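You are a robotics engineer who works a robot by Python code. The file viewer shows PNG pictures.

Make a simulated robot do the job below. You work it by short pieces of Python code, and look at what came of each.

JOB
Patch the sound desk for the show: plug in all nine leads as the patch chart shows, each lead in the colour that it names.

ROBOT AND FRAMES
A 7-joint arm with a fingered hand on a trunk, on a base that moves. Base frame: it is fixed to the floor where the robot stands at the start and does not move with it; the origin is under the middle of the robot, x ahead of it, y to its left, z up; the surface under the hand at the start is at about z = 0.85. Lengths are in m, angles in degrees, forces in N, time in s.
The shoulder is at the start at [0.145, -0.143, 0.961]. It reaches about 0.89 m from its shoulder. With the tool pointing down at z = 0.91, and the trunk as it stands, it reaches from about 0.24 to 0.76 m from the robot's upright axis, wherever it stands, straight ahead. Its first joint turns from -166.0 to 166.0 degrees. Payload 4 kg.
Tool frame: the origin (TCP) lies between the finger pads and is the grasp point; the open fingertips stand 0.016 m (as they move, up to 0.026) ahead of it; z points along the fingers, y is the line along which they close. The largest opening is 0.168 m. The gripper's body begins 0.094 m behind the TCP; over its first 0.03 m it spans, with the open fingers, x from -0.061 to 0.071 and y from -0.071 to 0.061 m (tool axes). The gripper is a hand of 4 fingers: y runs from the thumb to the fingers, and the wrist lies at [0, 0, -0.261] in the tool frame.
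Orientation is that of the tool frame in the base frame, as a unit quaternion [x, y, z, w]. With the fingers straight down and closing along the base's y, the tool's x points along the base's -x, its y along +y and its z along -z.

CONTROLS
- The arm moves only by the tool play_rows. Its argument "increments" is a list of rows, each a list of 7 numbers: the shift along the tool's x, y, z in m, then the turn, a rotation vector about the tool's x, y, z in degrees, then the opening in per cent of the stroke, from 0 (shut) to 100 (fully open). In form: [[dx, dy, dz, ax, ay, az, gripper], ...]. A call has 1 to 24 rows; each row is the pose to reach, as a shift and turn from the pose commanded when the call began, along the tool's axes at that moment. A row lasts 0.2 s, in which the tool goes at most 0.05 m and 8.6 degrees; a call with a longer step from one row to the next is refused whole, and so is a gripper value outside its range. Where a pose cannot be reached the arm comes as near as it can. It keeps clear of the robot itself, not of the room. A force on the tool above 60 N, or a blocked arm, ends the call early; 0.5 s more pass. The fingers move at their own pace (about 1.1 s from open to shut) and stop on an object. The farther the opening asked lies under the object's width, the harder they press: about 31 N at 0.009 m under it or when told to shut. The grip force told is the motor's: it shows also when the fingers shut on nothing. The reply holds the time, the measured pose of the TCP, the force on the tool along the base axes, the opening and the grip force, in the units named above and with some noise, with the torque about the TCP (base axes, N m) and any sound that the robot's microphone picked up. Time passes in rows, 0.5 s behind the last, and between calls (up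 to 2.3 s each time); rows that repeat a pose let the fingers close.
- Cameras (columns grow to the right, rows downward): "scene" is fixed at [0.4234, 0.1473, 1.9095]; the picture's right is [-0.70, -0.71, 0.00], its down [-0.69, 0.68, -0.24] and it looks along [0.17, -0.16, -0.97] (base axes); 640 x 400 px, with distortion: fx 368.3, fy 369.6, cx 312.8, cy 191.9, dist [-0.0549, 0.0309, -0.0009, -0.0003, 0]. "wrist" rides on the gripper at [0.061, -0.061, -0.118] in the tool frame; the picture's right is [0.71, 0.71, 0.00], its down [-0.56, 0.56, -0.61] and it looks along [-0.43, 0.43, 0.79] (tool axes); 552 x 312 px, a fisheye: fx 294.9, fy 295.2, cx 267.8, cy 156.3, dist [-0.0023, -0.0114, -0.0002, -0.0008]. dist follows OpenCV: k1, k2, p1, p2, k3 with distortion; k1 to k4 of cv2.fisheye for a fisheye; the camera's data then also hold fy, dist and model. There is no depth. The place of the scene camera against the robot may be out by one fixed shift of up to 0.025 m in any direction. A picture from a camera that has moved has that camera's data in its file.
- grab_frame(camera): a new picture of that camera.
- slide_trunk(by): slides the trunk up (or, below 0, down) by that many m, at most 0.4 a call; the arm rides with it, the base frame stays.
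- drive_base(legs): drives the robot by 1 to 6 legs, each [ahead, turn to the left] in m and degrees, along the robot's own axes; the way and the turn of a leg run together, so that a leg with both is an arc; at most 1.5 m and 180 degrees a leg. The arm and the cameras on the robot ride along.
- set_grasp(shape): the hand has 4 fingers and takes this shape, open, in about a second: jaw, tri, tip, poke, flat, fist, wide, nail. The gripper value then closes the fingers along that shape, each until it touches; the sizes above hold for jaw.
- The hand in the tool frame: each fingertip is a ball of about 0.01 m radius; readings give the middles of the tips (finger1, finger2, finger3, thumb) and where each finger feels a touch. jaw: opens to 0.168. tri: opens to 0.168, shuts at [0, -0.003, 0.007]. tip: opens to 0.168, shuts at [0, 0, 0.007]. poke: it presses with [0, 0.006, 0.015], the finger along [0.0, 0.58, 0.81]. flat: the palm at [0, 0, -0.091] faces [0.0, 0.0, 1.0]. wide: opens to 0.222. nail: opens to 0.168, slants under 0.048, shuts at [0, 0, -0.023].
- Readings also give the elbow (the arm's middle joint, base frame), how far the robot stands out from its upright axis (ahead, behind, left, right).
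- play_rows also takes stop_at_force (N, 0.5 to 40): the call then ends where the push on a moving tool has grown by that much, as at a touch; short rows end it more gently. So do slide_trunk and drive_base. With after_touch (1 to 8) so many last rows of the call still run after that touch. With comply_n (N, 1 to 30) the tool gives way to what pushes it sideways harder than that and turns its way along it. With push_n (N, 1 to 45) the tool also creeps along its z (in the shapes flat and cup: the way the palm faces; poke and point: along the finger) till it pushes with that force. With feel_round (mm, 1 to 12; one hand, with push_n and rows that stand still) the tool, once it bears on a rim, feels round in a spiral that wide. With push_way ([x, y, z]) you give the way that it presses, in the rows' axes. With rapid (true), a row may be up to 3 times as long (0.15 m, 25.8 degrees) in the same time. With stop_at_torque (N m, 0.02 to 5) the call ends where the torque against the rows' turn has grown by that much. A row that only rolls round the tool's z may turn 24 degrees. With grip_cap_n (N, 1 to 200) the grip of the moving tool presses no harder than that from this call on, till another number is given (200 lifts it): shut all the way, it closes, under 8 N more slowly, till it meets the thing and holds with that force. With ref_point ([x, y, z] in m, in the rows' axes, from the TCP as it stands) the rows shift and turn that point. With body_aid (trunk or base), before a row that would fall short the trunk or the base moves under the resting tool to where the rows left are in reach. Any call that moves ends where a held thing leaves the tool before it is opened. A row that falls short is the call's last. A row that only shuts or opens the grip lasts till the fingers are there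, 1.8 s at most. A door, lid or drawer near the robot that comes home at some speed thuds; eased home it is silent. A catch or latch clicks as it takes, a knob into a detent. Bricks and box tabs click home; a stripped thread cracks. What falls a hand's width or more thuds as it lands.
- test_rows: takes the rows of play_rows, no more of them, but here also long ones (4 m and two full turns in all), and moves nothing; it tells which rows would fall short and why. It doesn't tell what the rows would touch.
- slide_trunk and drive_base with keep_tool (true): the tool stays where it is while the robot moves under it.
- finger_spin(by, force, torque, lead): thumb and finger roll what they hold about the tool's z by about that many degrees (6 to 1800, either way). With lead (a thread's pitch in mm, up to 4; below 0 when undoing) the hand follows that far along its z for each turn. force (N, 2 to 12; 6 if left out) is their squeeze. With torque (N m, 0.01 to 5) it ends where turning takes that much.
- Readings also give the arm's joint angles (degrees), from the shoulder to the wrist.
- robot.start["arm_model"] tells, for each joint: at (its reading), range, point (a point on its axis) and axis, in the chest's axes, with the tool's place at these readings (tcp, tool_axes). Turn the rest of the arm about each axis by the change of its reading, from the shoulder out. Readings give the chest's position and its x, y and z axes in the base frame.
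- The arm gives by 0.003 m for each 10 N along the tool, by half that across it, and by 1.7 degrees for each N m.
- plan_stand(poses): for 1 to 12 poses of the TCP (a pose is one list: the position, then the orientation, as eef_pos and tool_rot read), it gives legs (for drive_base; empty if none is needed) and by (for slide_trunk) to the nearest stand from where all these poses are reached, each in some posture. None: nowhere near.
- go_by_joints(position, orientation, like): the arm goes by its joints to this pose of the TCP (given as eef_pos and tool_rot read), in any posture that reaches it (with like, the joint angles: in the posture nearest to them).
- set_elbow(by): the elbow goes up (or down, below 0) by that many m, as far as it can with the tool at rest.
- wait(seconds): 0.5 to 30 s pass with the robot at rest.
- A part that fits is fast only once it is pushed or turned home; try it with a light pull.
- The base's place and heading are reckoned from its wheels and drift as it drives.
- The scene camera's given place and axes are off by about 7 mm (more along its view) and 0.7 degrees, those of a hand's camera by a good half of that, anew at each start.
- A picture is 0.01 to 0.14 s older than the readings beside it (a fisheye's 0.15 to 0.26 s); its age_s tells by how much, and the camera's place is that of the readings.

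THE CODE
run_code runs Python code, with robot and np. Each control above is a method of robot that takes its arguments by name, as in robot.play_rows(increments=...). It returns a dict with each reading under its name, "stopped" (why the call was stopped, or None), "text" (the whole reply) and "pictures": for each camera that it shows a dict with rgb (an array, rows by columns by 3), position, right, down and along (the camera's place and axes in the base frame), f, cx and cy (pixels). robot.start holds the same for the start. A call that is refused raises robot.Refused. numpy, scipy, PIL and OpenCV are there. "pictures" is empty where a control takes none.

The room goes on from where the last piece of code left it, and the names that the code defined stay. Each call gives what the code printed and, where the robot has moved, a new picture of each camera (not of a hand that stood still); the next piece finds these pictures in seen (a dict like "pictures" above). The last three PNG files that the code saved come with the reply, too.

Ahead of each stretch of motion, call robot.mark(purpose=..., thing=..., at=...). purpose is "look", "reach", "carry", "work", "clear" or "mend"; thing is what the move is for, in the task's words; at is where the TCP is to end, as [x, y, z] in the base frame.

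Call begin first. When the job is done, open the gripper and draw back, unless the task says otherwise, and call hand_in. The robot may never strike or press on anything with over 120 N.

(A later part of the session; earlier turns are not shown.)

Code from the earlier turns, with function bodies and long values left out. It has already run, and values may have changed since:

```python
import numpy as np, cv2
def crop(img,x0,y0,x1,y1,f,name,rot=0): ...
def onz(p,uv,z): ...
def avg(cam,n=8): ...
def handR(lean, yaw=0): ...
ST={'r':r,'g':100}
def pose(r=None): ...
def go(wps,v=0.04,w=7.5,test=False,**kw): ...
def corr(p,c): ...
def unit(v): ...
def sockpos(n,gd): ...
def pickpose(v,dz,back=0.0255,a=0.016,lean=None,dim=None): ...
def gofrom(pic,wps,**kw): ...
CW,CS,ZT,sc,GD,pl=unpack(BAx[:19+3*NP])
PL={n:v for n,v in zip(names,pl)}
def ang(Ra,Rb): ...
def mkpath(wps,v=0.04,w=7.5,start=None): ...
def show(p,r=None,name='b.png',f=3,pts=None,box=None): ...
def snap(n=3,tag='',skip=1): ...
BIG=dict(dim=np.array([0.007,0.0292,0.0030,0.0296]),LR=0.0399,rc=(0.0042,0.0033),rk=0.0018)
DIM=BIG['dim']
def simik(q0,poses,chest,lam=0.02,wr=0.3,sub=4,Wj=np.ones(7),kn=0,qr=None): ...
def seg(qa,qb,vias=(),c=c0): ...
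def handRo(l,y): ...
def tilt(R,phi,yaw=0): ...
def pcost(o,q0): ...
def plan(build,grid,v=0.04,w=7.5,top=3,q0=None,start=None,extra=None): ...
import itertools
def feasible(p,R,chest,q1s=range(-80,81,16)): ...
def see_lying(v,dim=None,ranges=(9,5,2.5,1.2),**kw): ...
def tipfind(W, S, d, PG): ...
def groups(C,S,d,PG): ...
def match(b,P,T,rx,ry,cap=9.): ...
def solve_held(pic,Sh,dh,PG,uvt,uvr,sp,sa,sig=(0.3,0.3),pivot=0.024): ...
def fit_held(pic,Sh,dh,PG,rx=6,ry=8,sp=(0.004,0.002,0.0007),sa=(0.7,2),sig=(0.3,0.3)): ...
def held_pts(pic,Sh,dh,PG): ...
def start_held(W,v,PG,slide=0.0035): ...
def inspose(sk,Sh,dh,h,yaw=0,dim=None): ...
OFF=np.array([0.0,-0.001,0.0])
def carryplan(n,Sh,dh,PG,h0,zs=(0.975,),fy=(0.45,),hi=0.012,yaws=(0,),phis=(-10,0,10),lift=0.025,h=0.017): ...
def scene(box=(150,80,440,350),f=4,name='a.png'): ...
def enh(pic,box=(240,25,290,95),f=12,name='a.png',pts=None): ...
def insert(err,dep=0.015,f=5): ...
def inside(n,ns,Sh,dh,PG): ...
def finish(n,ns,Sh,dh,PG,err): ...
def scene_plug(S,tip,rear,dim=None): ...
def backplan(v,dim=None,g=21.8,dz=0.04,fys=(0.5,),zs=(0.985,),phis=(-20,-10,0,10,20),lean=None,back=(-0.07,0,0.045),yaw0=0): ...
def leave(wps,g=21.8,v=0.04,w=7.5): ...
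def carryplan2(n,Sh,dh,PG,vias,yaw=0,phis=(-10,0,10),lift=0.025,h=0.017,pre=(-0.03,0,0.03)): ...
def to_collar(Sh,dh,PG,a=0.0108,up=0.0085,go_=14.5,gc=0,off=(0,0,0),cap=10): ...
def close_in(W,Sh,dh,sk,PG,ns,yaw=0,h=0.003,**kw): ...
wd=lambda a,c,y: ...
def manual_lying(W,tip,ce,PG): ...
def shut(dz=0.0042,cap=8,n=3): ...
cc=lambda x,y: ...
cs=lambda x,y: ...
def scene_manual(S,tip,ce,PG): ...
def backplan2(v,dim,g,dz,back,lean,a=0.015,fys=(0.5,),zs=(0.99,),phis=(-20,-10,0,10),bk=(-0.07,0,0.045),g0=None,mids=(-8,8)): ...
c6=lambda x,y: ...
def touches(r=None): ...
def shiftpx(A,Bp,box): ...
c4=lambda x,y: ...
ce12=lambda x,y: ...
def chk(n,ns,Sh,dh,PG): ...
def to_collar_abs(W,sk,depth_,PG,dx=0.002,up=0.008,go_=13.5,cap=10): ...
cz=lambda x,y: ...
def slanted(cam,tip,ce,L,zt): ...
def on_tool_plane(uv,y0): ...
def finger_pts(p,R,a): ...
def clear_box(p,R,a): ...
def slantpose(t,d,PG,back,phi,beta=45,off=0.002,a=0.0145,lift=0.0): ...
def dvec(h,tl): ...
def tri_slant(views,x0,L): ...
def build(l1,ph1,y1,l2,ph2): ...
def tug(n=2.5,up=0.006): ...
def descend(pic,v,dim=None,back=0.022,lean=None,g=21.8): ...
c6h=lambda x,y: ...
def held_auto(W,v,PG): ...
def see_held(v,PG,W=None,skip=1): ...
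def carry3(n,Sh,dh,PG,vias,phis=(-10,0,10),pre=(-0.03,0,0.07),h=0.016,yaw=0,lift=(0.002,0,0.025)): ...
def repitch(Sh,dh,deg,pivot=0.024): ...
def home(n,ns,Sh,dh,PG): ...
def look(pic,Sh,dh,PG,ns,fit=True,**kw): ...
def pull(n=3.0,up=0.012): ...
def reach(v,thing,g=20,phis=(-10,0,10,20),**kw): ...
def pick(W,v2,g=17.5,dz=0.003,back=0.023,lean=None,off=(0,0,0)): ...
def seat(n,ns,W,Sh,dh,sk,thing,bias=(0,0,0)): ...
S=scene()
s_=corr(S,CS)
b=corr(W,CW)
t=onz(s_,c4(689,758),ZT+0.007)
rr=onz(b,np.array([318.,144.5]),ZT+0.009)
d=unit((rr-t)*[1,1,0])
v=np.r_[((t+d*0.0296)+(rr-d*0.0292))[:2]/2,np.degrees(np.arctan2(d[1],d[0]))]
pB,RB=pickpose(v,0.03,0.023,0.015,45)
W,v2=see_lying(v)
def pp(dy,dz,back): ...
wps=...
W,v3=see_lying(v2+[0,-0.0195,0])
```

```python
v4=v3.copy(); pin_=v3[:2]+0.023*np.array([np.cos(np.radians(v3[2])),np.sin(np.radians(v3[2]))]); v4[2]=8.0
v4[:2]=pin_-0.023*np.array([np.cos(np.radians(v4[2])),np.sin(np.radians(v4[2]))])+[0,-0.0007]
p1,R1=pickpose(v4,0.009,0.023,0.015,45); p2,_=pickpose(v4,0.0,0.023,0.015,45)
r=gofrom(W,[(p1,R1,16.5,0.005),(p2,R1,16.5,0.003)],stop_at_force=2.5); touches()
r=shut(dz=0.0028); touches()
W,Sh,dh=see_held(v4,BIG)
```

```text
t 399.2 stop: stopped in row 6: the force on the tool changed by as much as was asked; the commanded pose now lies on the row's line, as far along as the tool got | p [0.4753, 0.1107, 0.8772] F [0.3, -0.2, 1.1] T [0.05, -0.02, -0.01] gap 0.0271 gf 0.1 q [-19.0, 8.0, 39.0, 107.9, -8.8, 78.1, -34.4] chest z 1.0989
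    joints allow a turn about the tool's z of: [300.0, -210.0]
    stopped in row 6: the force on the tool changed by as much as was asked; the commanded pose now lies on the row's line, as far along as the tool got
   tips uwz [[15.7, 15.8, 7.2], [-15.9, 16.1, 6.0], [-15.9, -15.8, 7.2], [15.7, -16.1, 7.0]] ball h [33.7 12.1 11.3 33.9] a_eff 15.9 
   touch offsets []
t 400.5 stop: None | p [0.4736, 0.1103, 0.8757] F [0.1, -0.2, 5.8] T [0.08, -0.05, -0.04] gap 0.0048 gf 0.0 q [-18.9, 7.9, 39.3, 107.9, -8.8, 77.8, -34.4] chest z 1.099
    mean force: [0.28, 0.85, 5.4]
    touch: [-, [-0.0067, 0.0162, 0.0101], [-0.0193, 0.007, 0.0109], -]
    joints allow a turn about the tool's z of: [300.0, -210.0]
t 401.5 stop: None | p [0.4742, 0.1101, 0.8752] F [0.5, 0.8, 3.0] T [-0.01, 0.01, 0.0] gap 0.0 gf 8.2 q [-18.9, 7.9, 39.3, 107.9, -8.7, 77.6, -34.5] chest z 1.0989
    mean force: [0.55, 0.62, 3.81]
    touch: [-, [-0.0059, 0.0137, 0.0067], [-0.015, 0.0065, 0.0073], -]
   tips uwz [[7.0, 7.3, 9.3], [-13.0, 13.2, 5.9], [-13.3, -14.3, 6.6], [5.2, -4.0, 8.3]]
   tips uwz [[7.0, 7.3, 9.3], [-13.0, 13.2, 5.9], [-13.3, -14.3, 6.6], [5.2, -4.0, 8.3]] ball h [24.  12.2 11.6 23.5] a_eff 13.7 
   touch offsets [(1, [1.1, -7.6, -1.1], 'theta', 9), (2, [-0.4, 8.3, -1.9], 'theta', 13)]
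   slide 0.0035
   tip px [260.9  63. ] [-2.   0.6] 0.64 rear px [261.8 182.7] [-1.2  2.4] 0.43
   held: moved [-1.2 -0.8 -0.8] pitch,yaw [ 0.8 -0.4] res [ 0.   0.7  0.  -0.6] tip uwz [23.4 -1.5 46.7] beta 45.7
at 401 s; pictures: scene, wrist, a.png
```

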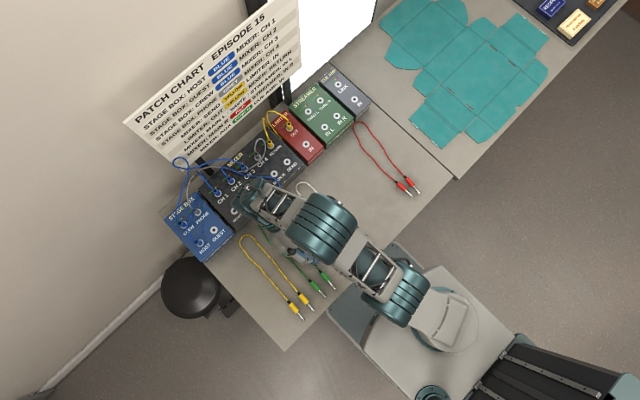

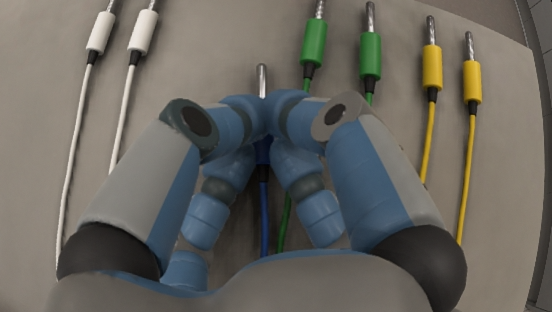

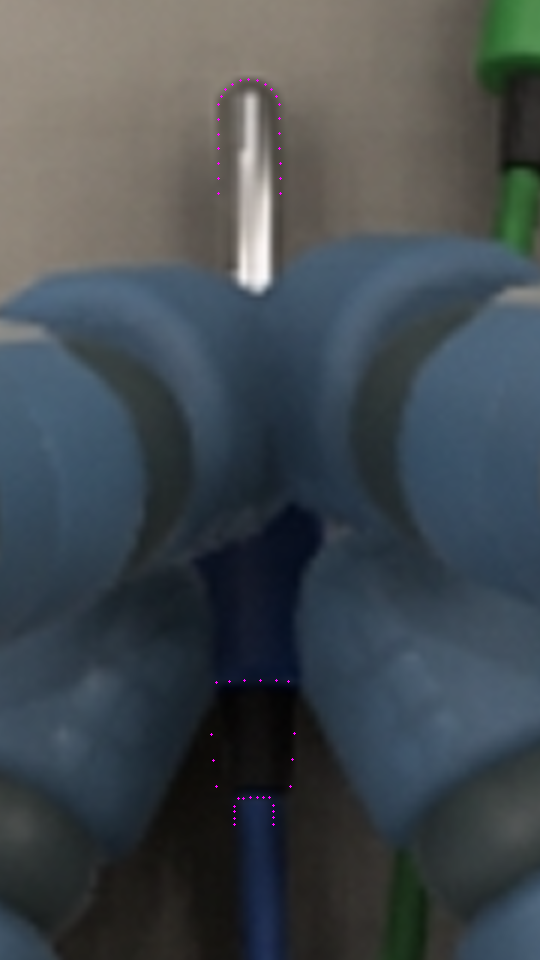

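```python
Sh,dh=solve_held(W,*start_held(W,v4,BIG,0.002),BIG,c6h(250,79),c6h(259,796),(0.004,0.002,0.0005),(0.4,2))
wps=carry3('GUEST',Sh,dh,BIG,[((0.535,0.12,1.04),8,5),((0.64,0.185,1.19),-22,0)],phis=(-10,0,10),pre=(-0.012,-0.012,0.10))
robot.mark(purpose='carry',thing='blue lead, second plug to stage box GUEST',at=[float(x) for x in wps[-1][0]])
r=go(wps,v=0.035,w=6.5); W=snap(1,'over'); ns=['GUEST','MON','AUX']
Sh,dh,sk,err=look(W,Sh,dh,BIG,ns)
S=scene()
```

```text
held: moved [ 0.6 -0.3 -0.6] pitch,yaw [ 0.4 -0.7] res [ 0.   1.1 -0.  -0.9] tip uwz [23.3 -1.4 47.3] beta 45.3
   cost 324 (10, 5.0) rows 24 end [-65.  42.  16. 123.  16.  -1. -27.   0.] max|q5| 40.0 min q4 88.0 max q6 80.0 err 0.2
t 406.6 stop: None | p [0.6889, 0.2621, 0.9685] F [0.5, -0.5, 0.0] T [-0.01, 0.0, 0.0] gap 0.0 gf 8.1 q [-63.3, 39.0, 15.5, 123.3, 16.9, -1.1, -26.4] chest z 1.099
    touch: [-, [-0.0059, 0.014, 0.0082], [-0.0151, 0.006, 0.0077], -]
    joints allow a turn about the tool's z of: [200.0, -160.0]
   tip px [260.7  62.5] [-0.6 -0.6] 0.65 rear px [263.1 183.2] [0.4 1.2] 0.54
   held: moved [-0.3  0.1 -0.2] pitch,yaw [ 0.4 -0.4] res [ 0.1  2.3 -0.1 -2. ] tip uwz [23.5 -1.7 46.6] beta 45.8
   grid [-0.8 -1.  -1.4] sd [0.34 0.05 0.19] [0.11 0.   0.01] (72, 0.07) | tip-socket mm [-2.8 -1.3 15.6] axis [-0.015 -0.008 -1.   ]
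at 407 s; pictures: scene, wrist, b.png, a.png
```

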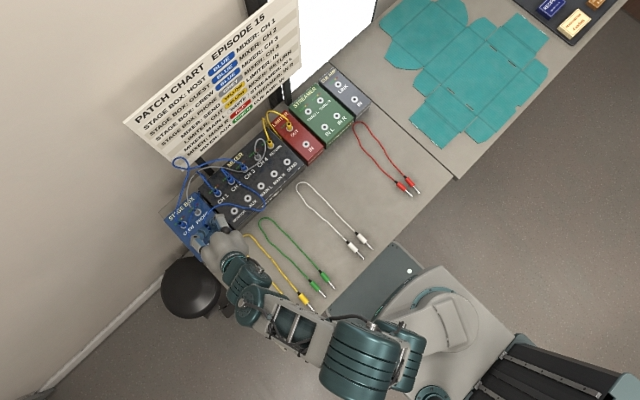

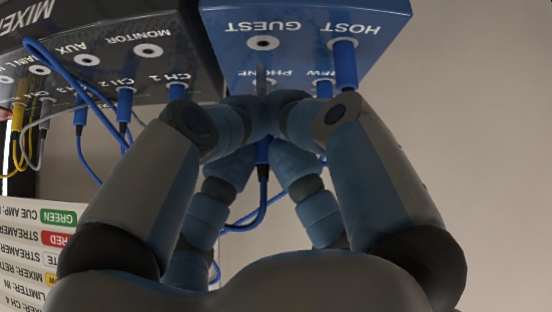

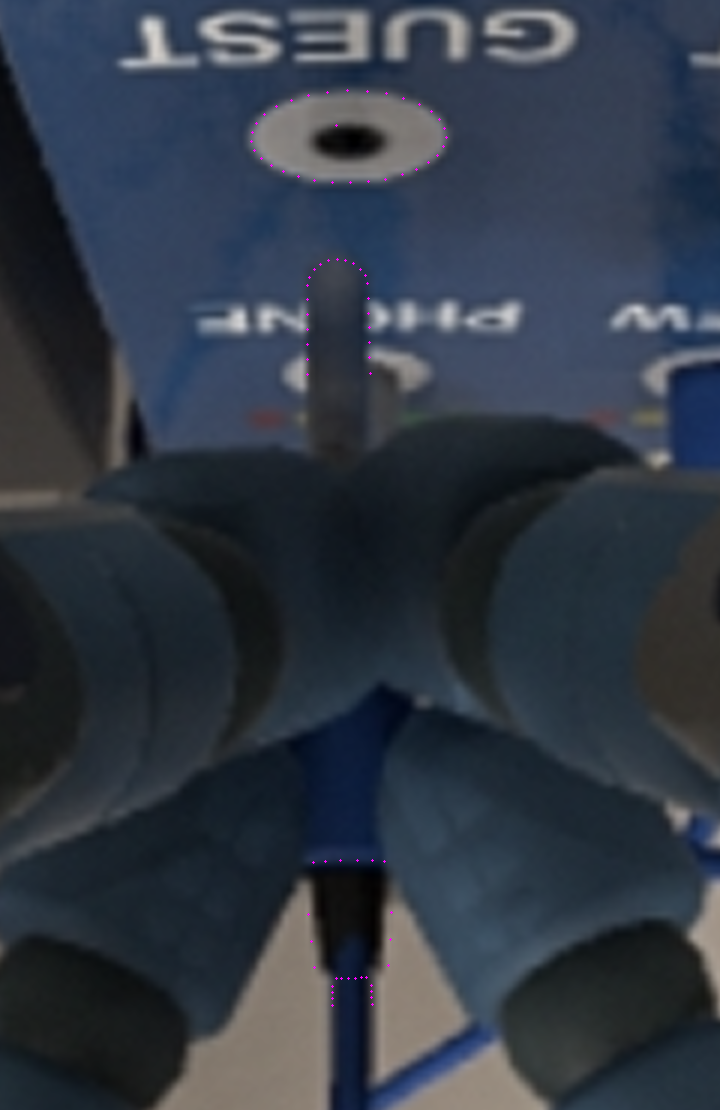

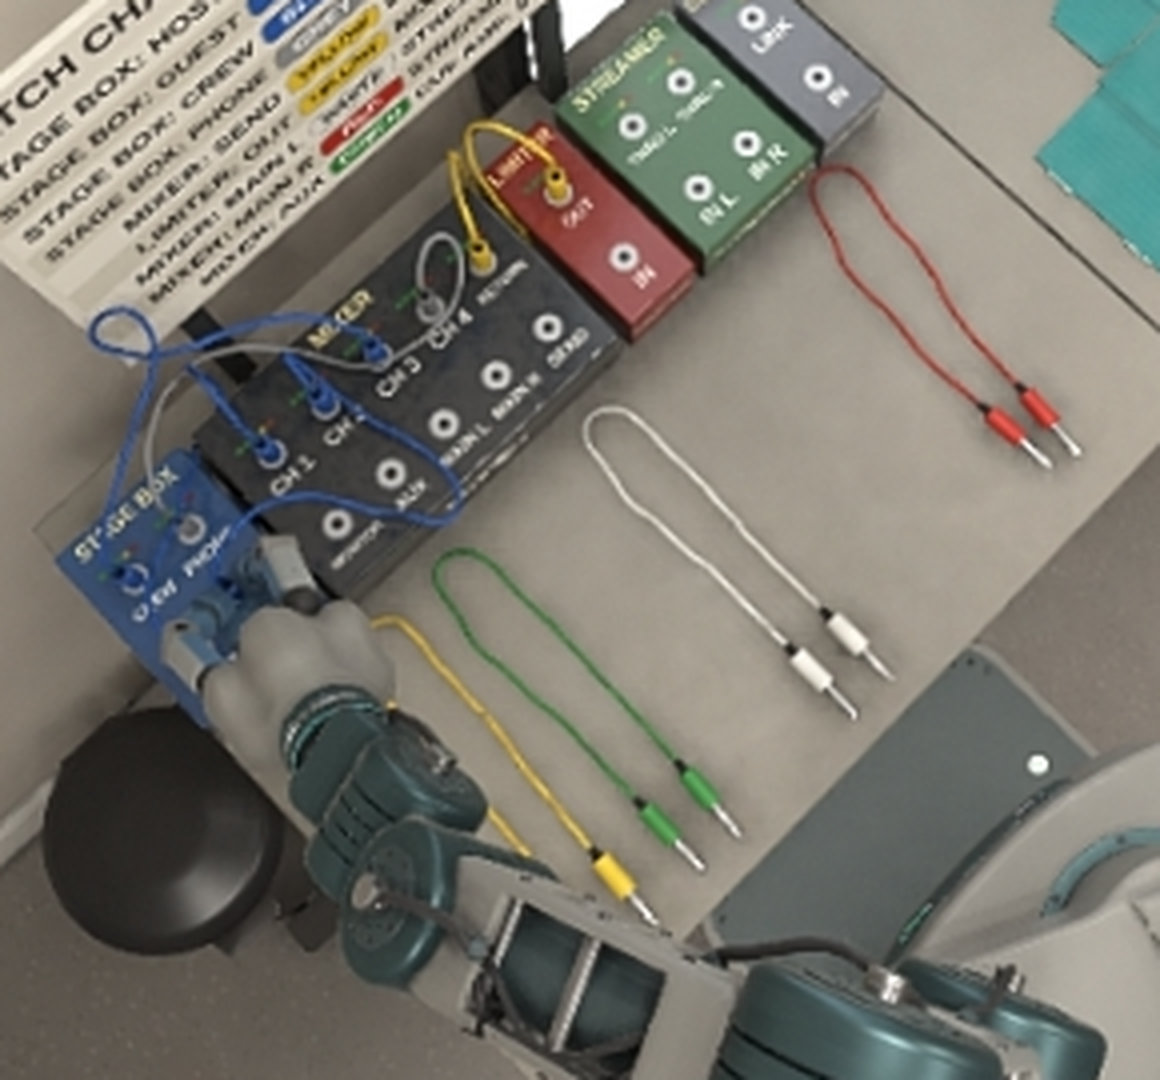

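```python
def seat(n,ns,W,Sh,dh,sk,thing,bias=(0,0,0),**kw):
    robot.mark(purpose='work',thing=thing,at=[float(x) for x in pose()[0]-[0,0,0.03]])
    W,Sh,dh,sk,err=close_in(W,Sh,dh,sk,BIG,[n]+ns,**kw); err=err+bias
    if np.hypot(*err[:2])>0.0018: print('OFF'); return W,Sh,dh,sk,err,False
    return W,Sh,dh,sk,err,finish(n,ns,Sh,dh,BIG,err)
Sh,dh=repitch(Sh,dh,-0.4)
W,Sh,dh,sk,err,ok=seat('GUEST',['MON','AUX'],W,Sh,dh,sk,'blue lead, second plug into stage box GUEST',sa=(0.1,2)); print(ok)
```

```text
beta 45.4
t 407.5 stop: None | p [0.6902, 0.2609, 0.9558] F [-0.4, 0.6, -0.4] T [-0.03, 0.02, 0.02] gap 0.0 gf 7.7 q [-62.9, 39.1, 17.6, 124.3, 16.0, -4.9, -25.8] chest z 1.099
    touch: [-, [-0.0058, 0.0136, 0.0078], [-0.0146, 0.0068, 0.0061], -]
    joints allow a turn about the tool's z of: [200.0, -160.0]
   tip px [260.5  62.6] [-0.2 -0.8] 0.62 rear px [262.5 180.8] [-0.6 -1.8] 0.59
   held: moved [ 0.8 -0.3  0.1] pitch,yaw [-0.   0.2] res [-0.  -1.1  0.1  1.1] tip uwz [23.7 -1.8 47.6] beta 45.3
   grid [ 0.5 -2.1 -1.1] sd [0.35 0.05 0.17] [0.09 0.   0.04] (70, 0.09) | tip-socket mm [0.3 0.5 3. ] axis [ 0.003  0.006 -1.   ]
t 409.2 stop: stopped in row 5: the force on the tool changed by as much as was asked; the commanded pose now lies on the row's line, as far along as the tool got | p [0.6914, 0.262, 0.9416] F [-2.2, 0.4, -3.8] T [-0.01, 0.06, -0.05] gap 0.0 gf 8.3 q [-62.7, 38.7, 19.7, 124.6, 16.1, -7.1, -25.1] chest z 1.0989
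    touch: [-, [-0.0057, 0.0141, 0.0073], [-0.0153, 0.006, 0.0072], -]
    joints allow a turn about the tool's z of: [200.0, -160.0]
    stopped in row 5: the force on the tool changed by as much as was asked; the commanded pose now lies on the row's line, as far along as the tool got
   tip-socket [ -0.4   0.3 -13.1] (52, 0.08) collar shift px [1.2 1. ] 0.61
   to collar [ 4.6 -1.1 14.2]
t 413.0 stop: None | p [0.6942, 0.2603, 0.9571] F [-1.0, 0.0, 1.1] T [0.0, 0.0, -0.03] gap 0.0025 gf 7.6 q [-62.1, 38.4, 17.7, 123.7, 15.8, -4.5, -26.1] chest z 1.099
    touch: [-, [-0.0051, 0.0087, 0.0078], [-0.0081, 0.0052, 0.008], -]
    joints allow a turn about the tool's z of: [200.0, -160.0]
   tips uwz [[7.2, 7.4, 6.2], [-10.8, 10.7, 8.1], [-10.4, -10.3, 7.5], [5.8, -5.9, 7.4]]
t 415.3 stop: None | p [0.6942, 0.2597, 0.9379] F [-2.6, 0.9, 21.4] T [-0.06, -0.28, 0.0] gap 0.0019 gf 4.4 q [-62.4, 38.3, 21.4, 125.0, 16.7, -10.6, -24.3] chest z 1.0993
    mean force: [-2.63, 0.17, 12.19]
    touch: [-, [-0.0018, 0.0089, 0.0101], [-0.0111, 0.0022, 0.0103], -]
    joints allow a turn about the tool's z of: [200.0, -160.0]
    heard: snap
   tips uwz [[6.3, 6.9, 6.4], [-10.8, 10.7, 8.1], [-10.4, -10.3, 7.5], [6.2, -6.6, 6.1]]
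t 417.2 stop: None | p [0.6943, 0.2602, 0.94] F [-1.0, 0.9, -0.7] T [-0.01, 0.12, 0.03] gap 0.0029 gf 10.0 q [-61.8, 37.8, 20.0, 124.4, 16.1, -7.1, -25.2] chest z 1.0991
    mean force: [-1.21, 0.37, 0.33]
    touch: [-, [-0.0047, 0.0088, 0.0088], [-0.0085, 0.0054, 0.0092], -]
    joints allow a turn about the tool's z of: [200.0, -160.0]
   balls rel socket mm [[-15.4, 7.5, 27.4], [-3.8, 10.0, 37.5], [-1.8, -9.9, 38.6], [-14.3, -5.2, 28.4]] (52, 0.09)
True
at 417 s; pictures: scene, wrist, c.png, a.png, b.png
```

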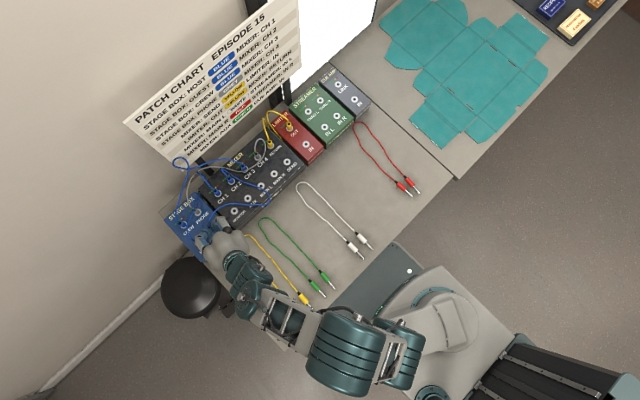

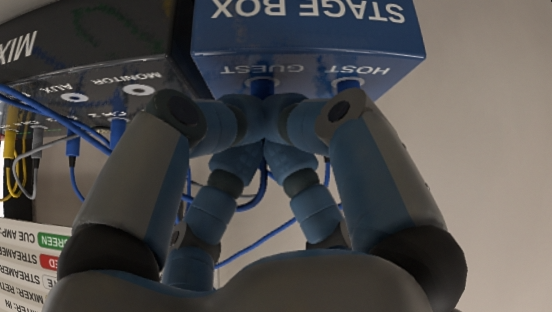

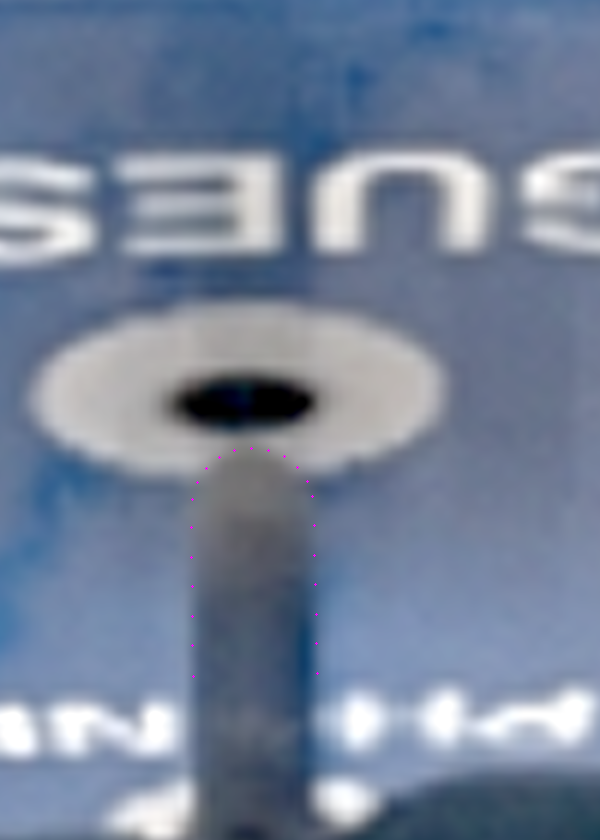

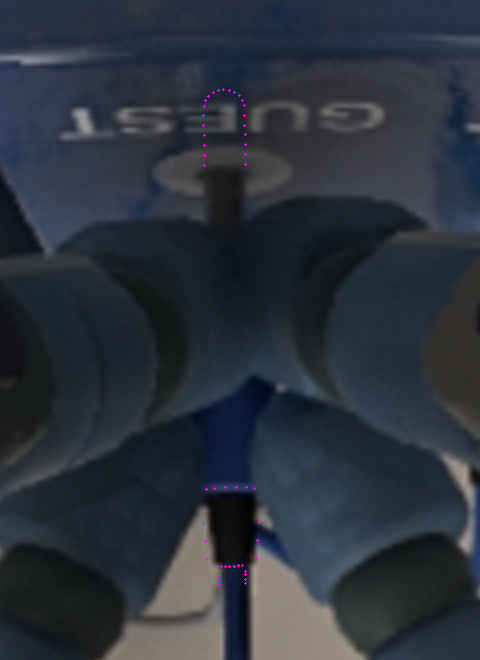

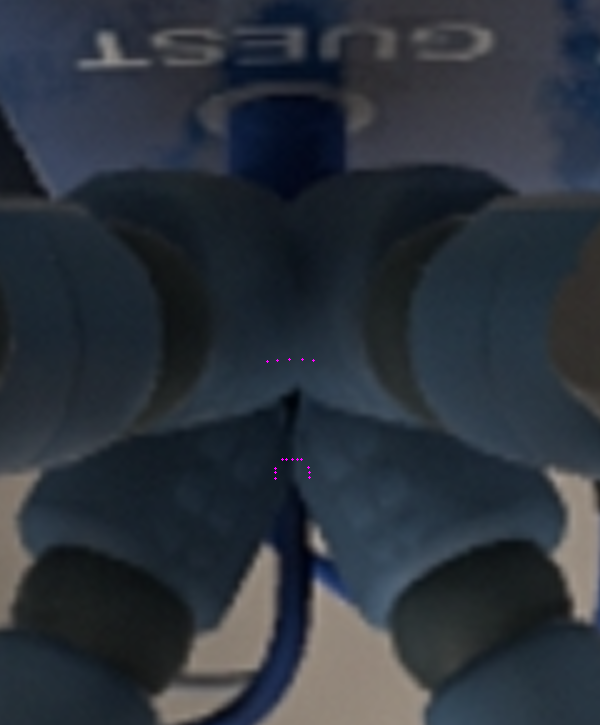

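```python
S=avg('scene',3); crop(S['rgb'],190,150,310,240,9,'a.png'); S=scene(name='b.png')
```

```text
at 417 s; pictures: a.png, b.png
```

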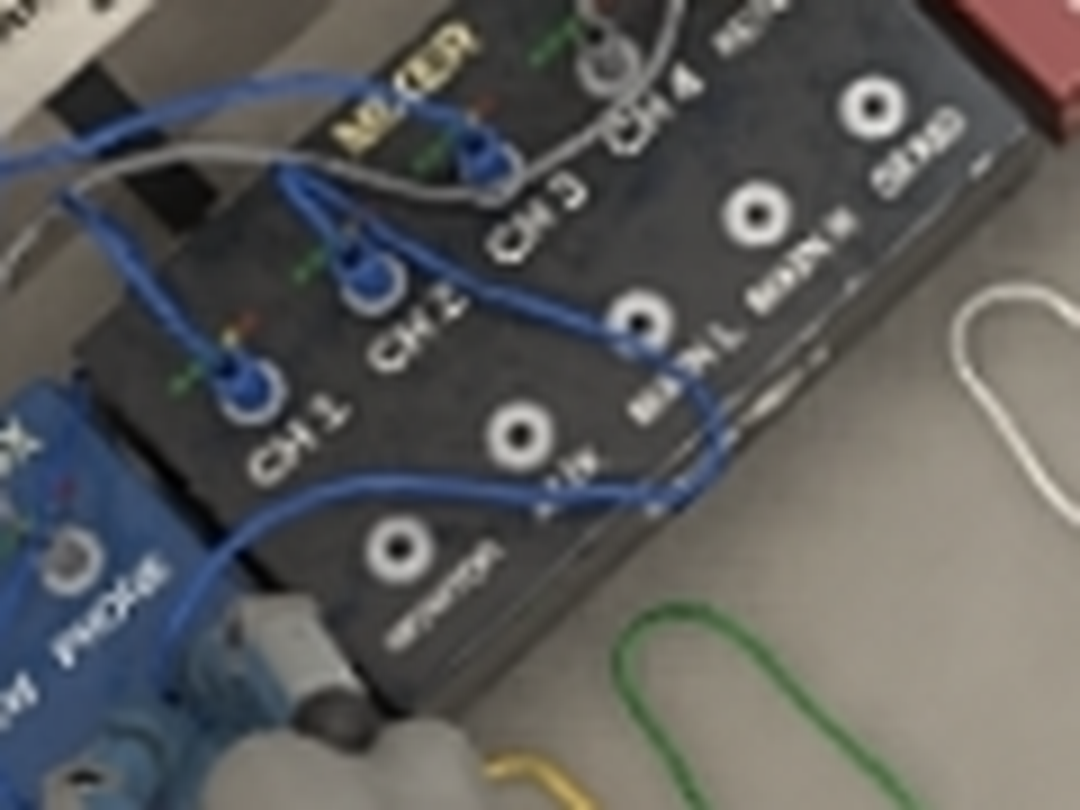

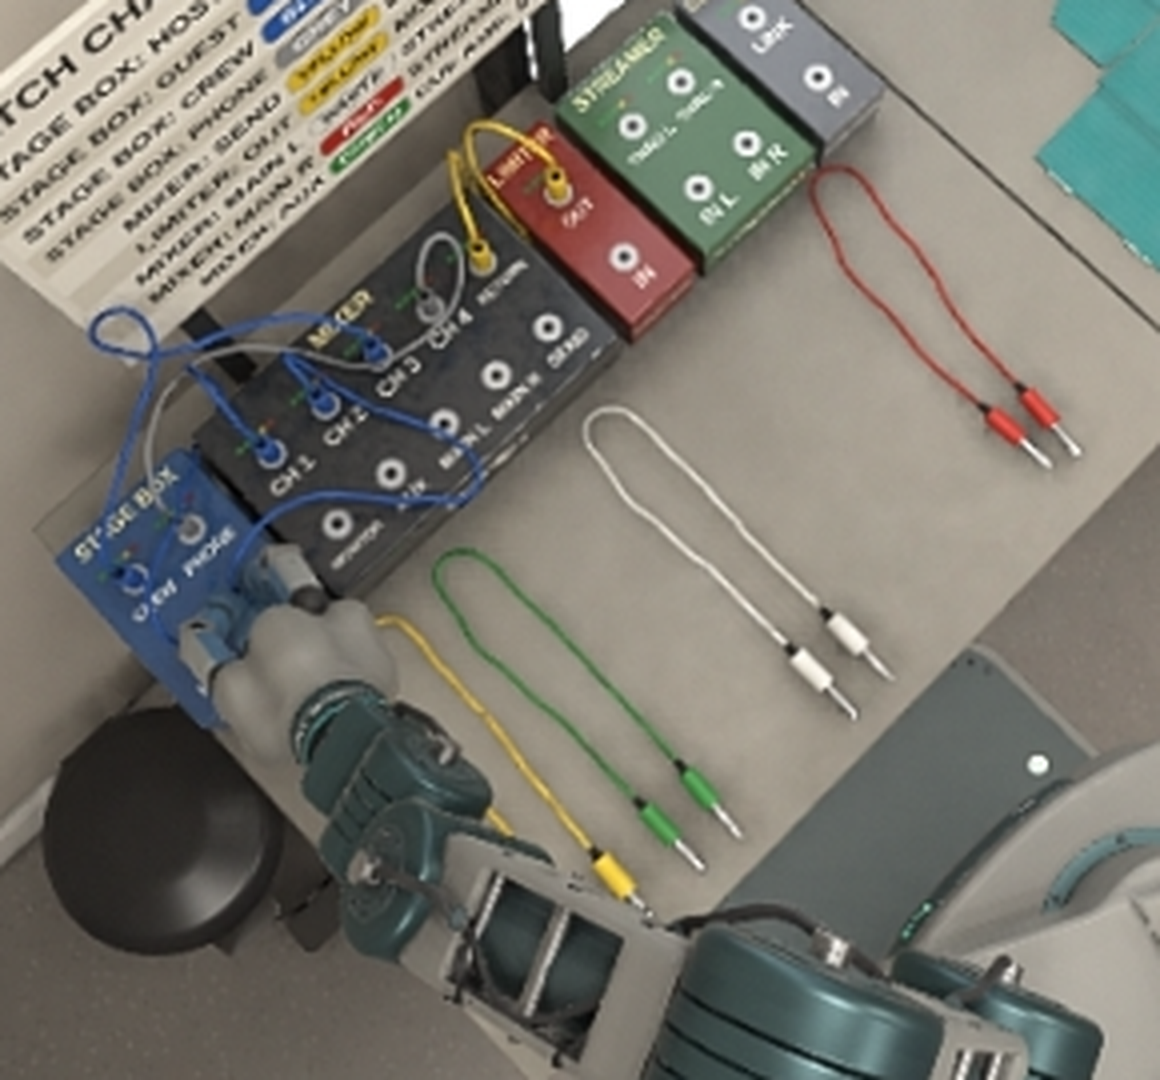

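```python
W,v2=reach(PL['Y4'],'yellow lead, first plug',phis=(0,10,20),g=18.5)
```

```text
cost 224 (0.985, 0.5, 0, 8) rows 16 end [-50.  45.  32. 112. -34.  78.  -5.   0.] max|q5| 34.0 min q4 112.0 max q6 78.0 err 0.0
   cost 224 (0.985, 0.5, 10, 8) rows 16 end [-46.  40.  32. 114. -34.  77.  -4.   0.] max|q5| 35.0 min q4 114.0 max q6 77.0 err 0.0
   cost 237 (0.985, 0.5, 20, 8) rows 17 end [-43.  36.  31. 115. -35.  76.  -3.   0.] max|q5| 40.0 min q4 115.0 max q6 76.0 err 0.0
t 421.7 stop: None | p [0.4071, 0.2153, 0.9144] F [-0.6, -0.6, 0.2] T [-0.01, -0.01, 0.04] gap 0.0311 gf 0.1 q [-48.0, 42.2, 31.4, 113.7, -33.7, 76.8, -4.6] chest z 1.0992
    joints allow a turn about the tool's z of: [180.0, -230.0]
   plug [ 0.3895  0.2147 -2.8436] was [ 0.3913  0.2151 -4.3836] (33, 0.15)
at 422 s; pictures: scene, wrist, b.png
```

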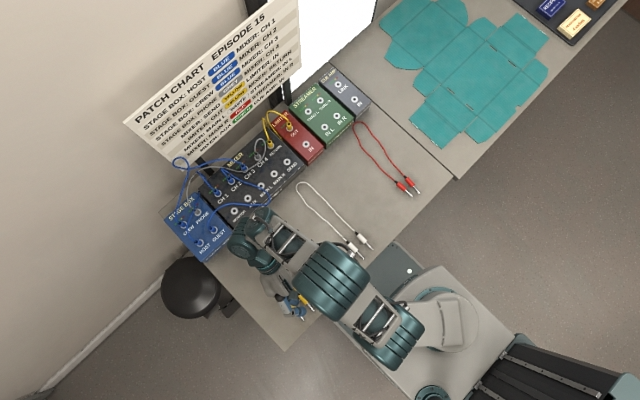

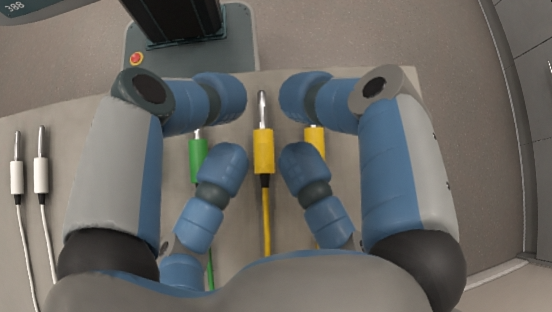

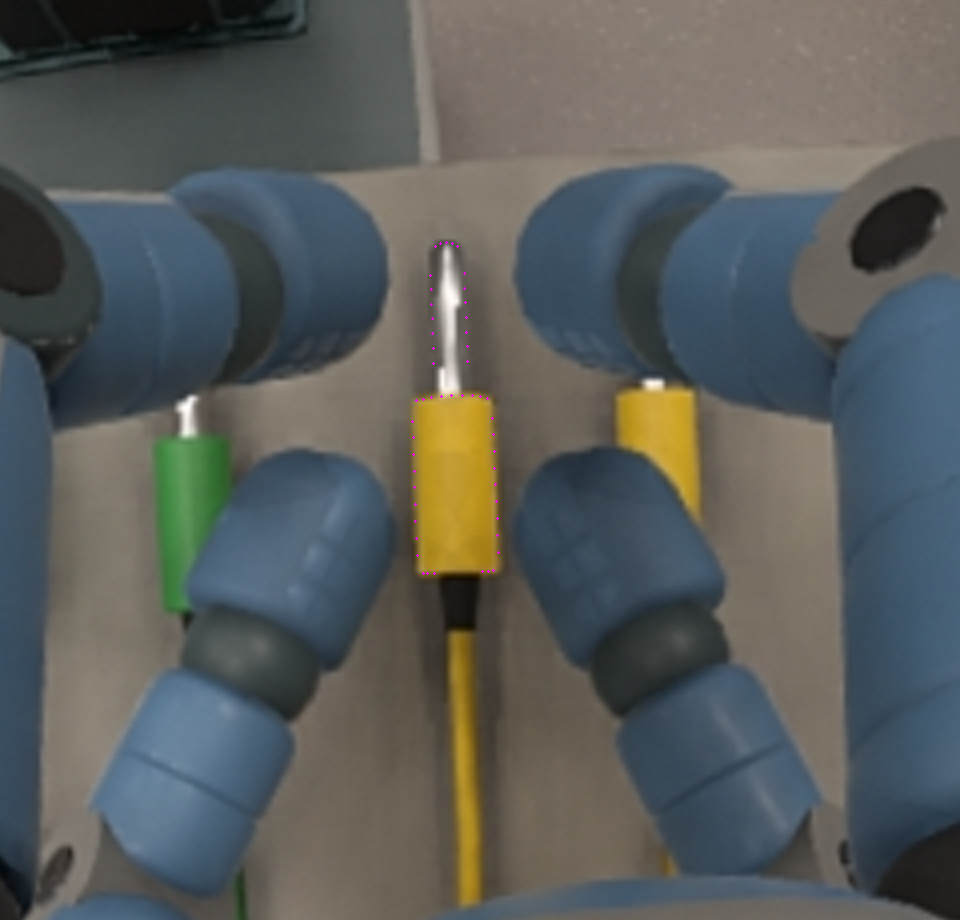

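```python
W,Sh,dh=pick(W,v2,g=18.5,dz=0.003)
```

```text
t 424.4 stop: stopped in row 11: the force on the tool changed by as much as was asked; the commanded pose now lies on the row's line, as far along as the tool got | p [0.4087, 0.2151, 0.8783] F [0.2, 0.0, 0.8] T [0.02, -0.02, -0.01] gap 0.0302 gf 0.1 q [-50.1, 42.6, 37.9, 111.7, -25.5, 73.3, -13.3] chest z 1.1007
    touch: [-, [-0.0062, 0.0262, 0.0178], [-0.0263, 0.0061, 0.0181], -]
    joints allow a turn about the tool's z of: [180.0, -230.0]
    stopped in row 11: the force on the tool changed by as much as was asked; the commanded pose now lies on the row's line, as far along as the tool got
   tips uwz [[17.2, 17.9, 6.1], [-18.5, 17.4, 6.9], [-17.6, -17.5, 7.1], [17.3, -18.0, 7.2]] ball h [36.6 10.7 11.3 35.8] a_eff 17.4 
   touch offsets [(1, [-4.7, -3.1, -10.8], 'theta', 62), (2, [-3.9, 3.4, -11.5], 'theta', 66)]
t 425.9 stop: None | p [0.4067, 0.2146, 0.8758] F [-0.1, 1.0, 4.4] T [0.06, -0.05, 0.0] gap 0.0079 gf 0.0 q [-50.0, 42.5, 38.3, 111.7, -25.1, 72.9, -13.8] chest z 1.1007
    mean force: [0.45, 1.25, 3.31]
    touch: [-, [-0.0063, 0.018, 0.0132], [-0.0184, 0.006, 0.0133], -]
    joints allow a turn about the tool's z of: [190.0, -230.0]
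t 427.0 stop: None | p [0.4079, 0.2149, 0.8749] F [-0.3, -0.8, -0.1] T [0.03, -0.01, 0.0] gap 0.0055 gf 8.1 q [-50.0, 42.5, 38.4, 111.7, -25.0, 72.8, -13.8] chest z 1.1007
    mean force: [0.53, 0.35, 0.81]
    touch: [-, [-0.0066, 0.0161, 0.0077], [-0.0141, 0.0061, 0.0075], -]
   tips uwz [[8.2, 8.2, 6.5], [-14.7, 15.1, 5.8], [-12.7, -12.0, 5.4], [6.2, -6.1, 7.2]]
   tips uwz [[8.2, 8.2, 6.5], [-14.7, 15.1, 5.8], [-12.7, -12.0, 5.4], [6.2, -6.1, 7.2]] ball h [26.5 10.8 12.6 24.6] a_eff 13.6 
   touch offsets [(1, [-0.8, -8.4, -2.3], 'theta', 15), (2, [-0.0, 6.3, -2.6], 'theta', 23)]
   slide 0.0035
   tip px [267.1  64.9] [4. 3.] 0.49 rear px [262.8 184. ] [-0.2  4. ] 0.45
   held: moved [-2.2  0.5 -0.2] pitch,yaw [0.2 2. ] res [-0.1  0.2  0.1 -0.2] tip uwz [22.3  2.1 46.7] beta 45.3
at 427 s; pictures: scene, wrist, a.png
```

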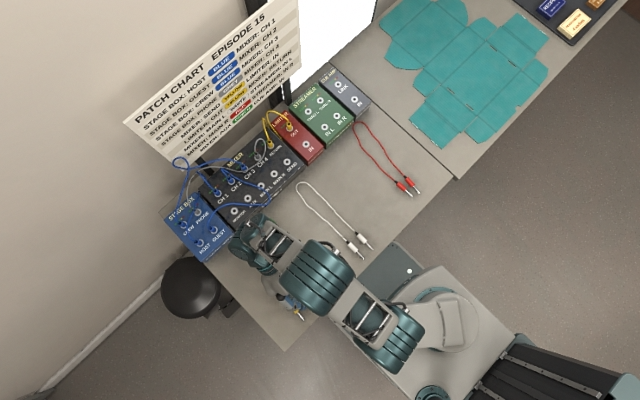

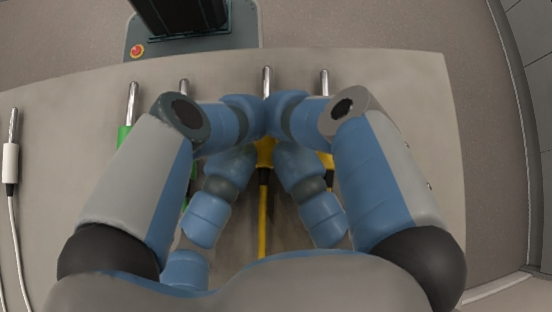

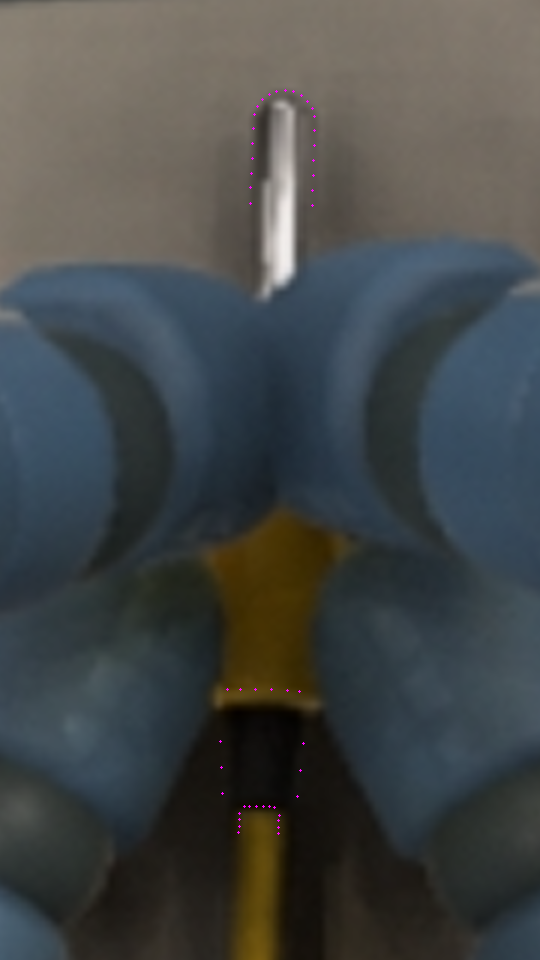

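```python
p0,R0_=pose(); sk=sockpos('LIMIN',GD)+OFF; pi,Ri=inspose(sk,Sh,dh,0.016,0,DIM)
def build(l1,ph1,l2,ph2):
    return [(p0+[0.003,0,0.025],R0_,0,0.012),(np.array([0.47,0.19,1.02]),tilt(handR(l1,-3),ph1,-3),0),(np.array([0.54,0.07,1.15]),tilt(handR(l2,0),ph2,0),0),(np.array([0.63,-0.07,1.145]),handR(-38,0),0)]
wps,o=plan(build,list(itertools.product((0,12),(0,10),(-25,-15),(0,))),v=0.035,w=6.5,top=2); print(o.round(0)[::3])
robot.mark(purpose='carry',thing='yellow lead, first plug to limiter IN',at=[float(x) for x in pi])
r=go(wps,v=0.035,w=6.5); S=scene()
```

```text
cost 243 (12, 10, -25, 0) rows 20 end [-20.  67. -20. 119. -40.  45. -55.   0.] max|q5| 40.0 min q4 111.0 max q6 76.0 err 0.0
   cost 247 (12, 10, -15, 0) rows 19 end [-21.  69. -19. 119. -40.  45. -55.   0.] max|q5| 40.0 min q4 109.0 max q6 81.0 err 0.1
[[-50.  43.  38. 112. -26.  74. -13.   0.]
 [-51.  46.  25. 116. -27.  74. -14.   0.]
 [-51.  52.   4. 120. -30.  73. -17.   0.]
 [-50.  57. -13. 119. -29.  74. -23.   0.]
 [-45.  61. -26. 116. -25.  73. -36.   0.]
 [-34.  66. -30. 121. -32.  60. -46.   0.]
 [-22.  67. -22. 120. -39.  47. -54.   0.]]
t 431.6 stop: None | p [0.6293, -0.0703, 1.1465] F [-0.3, 0.6, -0.9] T [0.0, 0.01, -0.02] gap 0.0055 gf 7.7 q [-19.5, 66.9, -20.1, 119.3, -40.0, 45.4, -54.7] chest z 1.1007
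    touch: [-, [-0.0061, 0.0159, 0.0087], [-0.0138, 0.0063, 0.0073], -]
    joints allow a turn about the tool's z of: [220.0, -120.0]
at 432 s; pictures: scene, wrist, a.png
```

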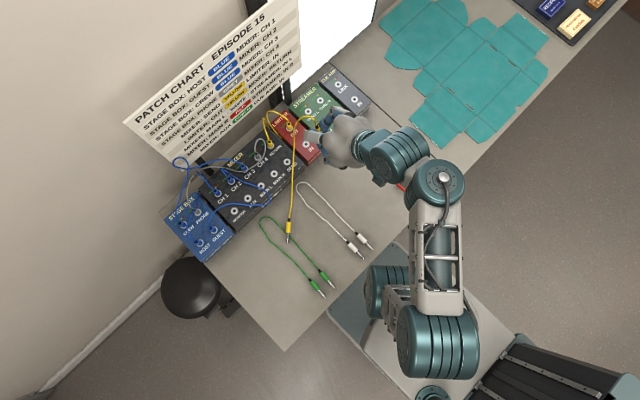

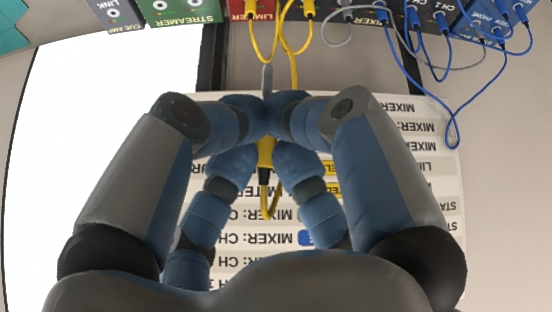

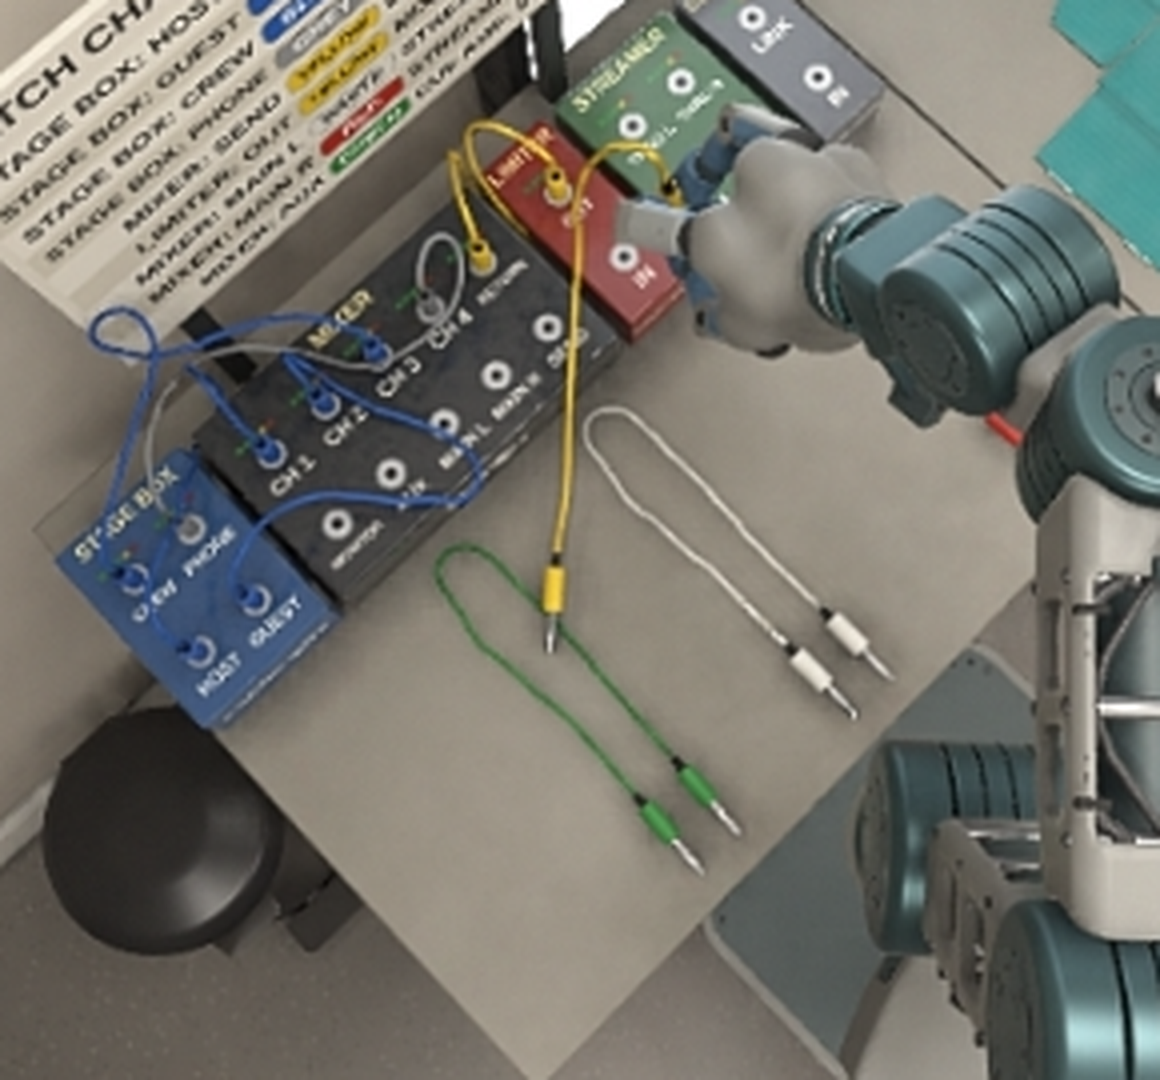

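```python
wps=[(np.array([0.648,-0.118,1.15]),handR(-41,0),0,0.02),(pi+[-0.015,-0.012,0.09],Ri,0),(pi,Ri,0,0.022)]
print(simik(np.array(ST['r']['joint angles']),mkpath(wps,0.035,6.5),np.array(ST['r']['chest position']),sub=2).round(0)[::2])
r=go(wps,v=0.035,w=6.5); W=snap(1,'over'); ns=['LIMIN','SEND','INL','INR','MAINR','THRUL']
Sh,dh,sk,err=look(W,Sh,dh,BIG,ns)
S=scene()
```

```text
[[-18.  67. -19. 118. -42.  45. -55.   0.]
 [-14.  67. -14. 116. -44.  42. -57.   0.]
 [-18.  66. -11. 126. -34.  27. -67.   0.]
 [-21.  65.  -4. 133. -29.  12. -74.   0.]
 [-22.  64.   3. 136. -27.   3. -77.   0.]
 [-22.  63.   7. 137. -26.  -2. -79.   0.]]
t 434.6 stop: None | p [0.6873, -0.0913, 0.9672] F [0.2, -0.4, 0.4] T [-0.02, -0.01, 0.0] gap 0.0056 gf 8.1 q [-20.6, 60.8, 6.5, 138.0, -25.8, -2.9, -78.2] chest z 1.1007
    touch: [-, [-0.0048, 0.016, 0.0084], [-0.0142, 0.0059, 0.0079], -]
    joints allow a turn about the tool's z of: [250.0, -100.0]
   tip px [267.9  64.6] [ 0.8 -0.4] 0.73 rear px [263.6 184.4] [0.8 0.4] 0.69
   held: moved [-0.1  0.4 -0.1] pitch,yaw [0.2 0. ] res [-0.1  1.1 -0.  -0.9] tip uwz [22.4  2.5 46.5] beta 45.5
   grid [ 1.  -1.6  0.3] sd [0.07 0.04 0.04] [ 0.05 -0.04 -0.04] (130, 0.08) | tip-socket mm [-2.5 -0.7 14.7] axis [-0.004  0.001 -1.   ]
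at 435 s; pictures: scene, wrist, b.png, a.png
```

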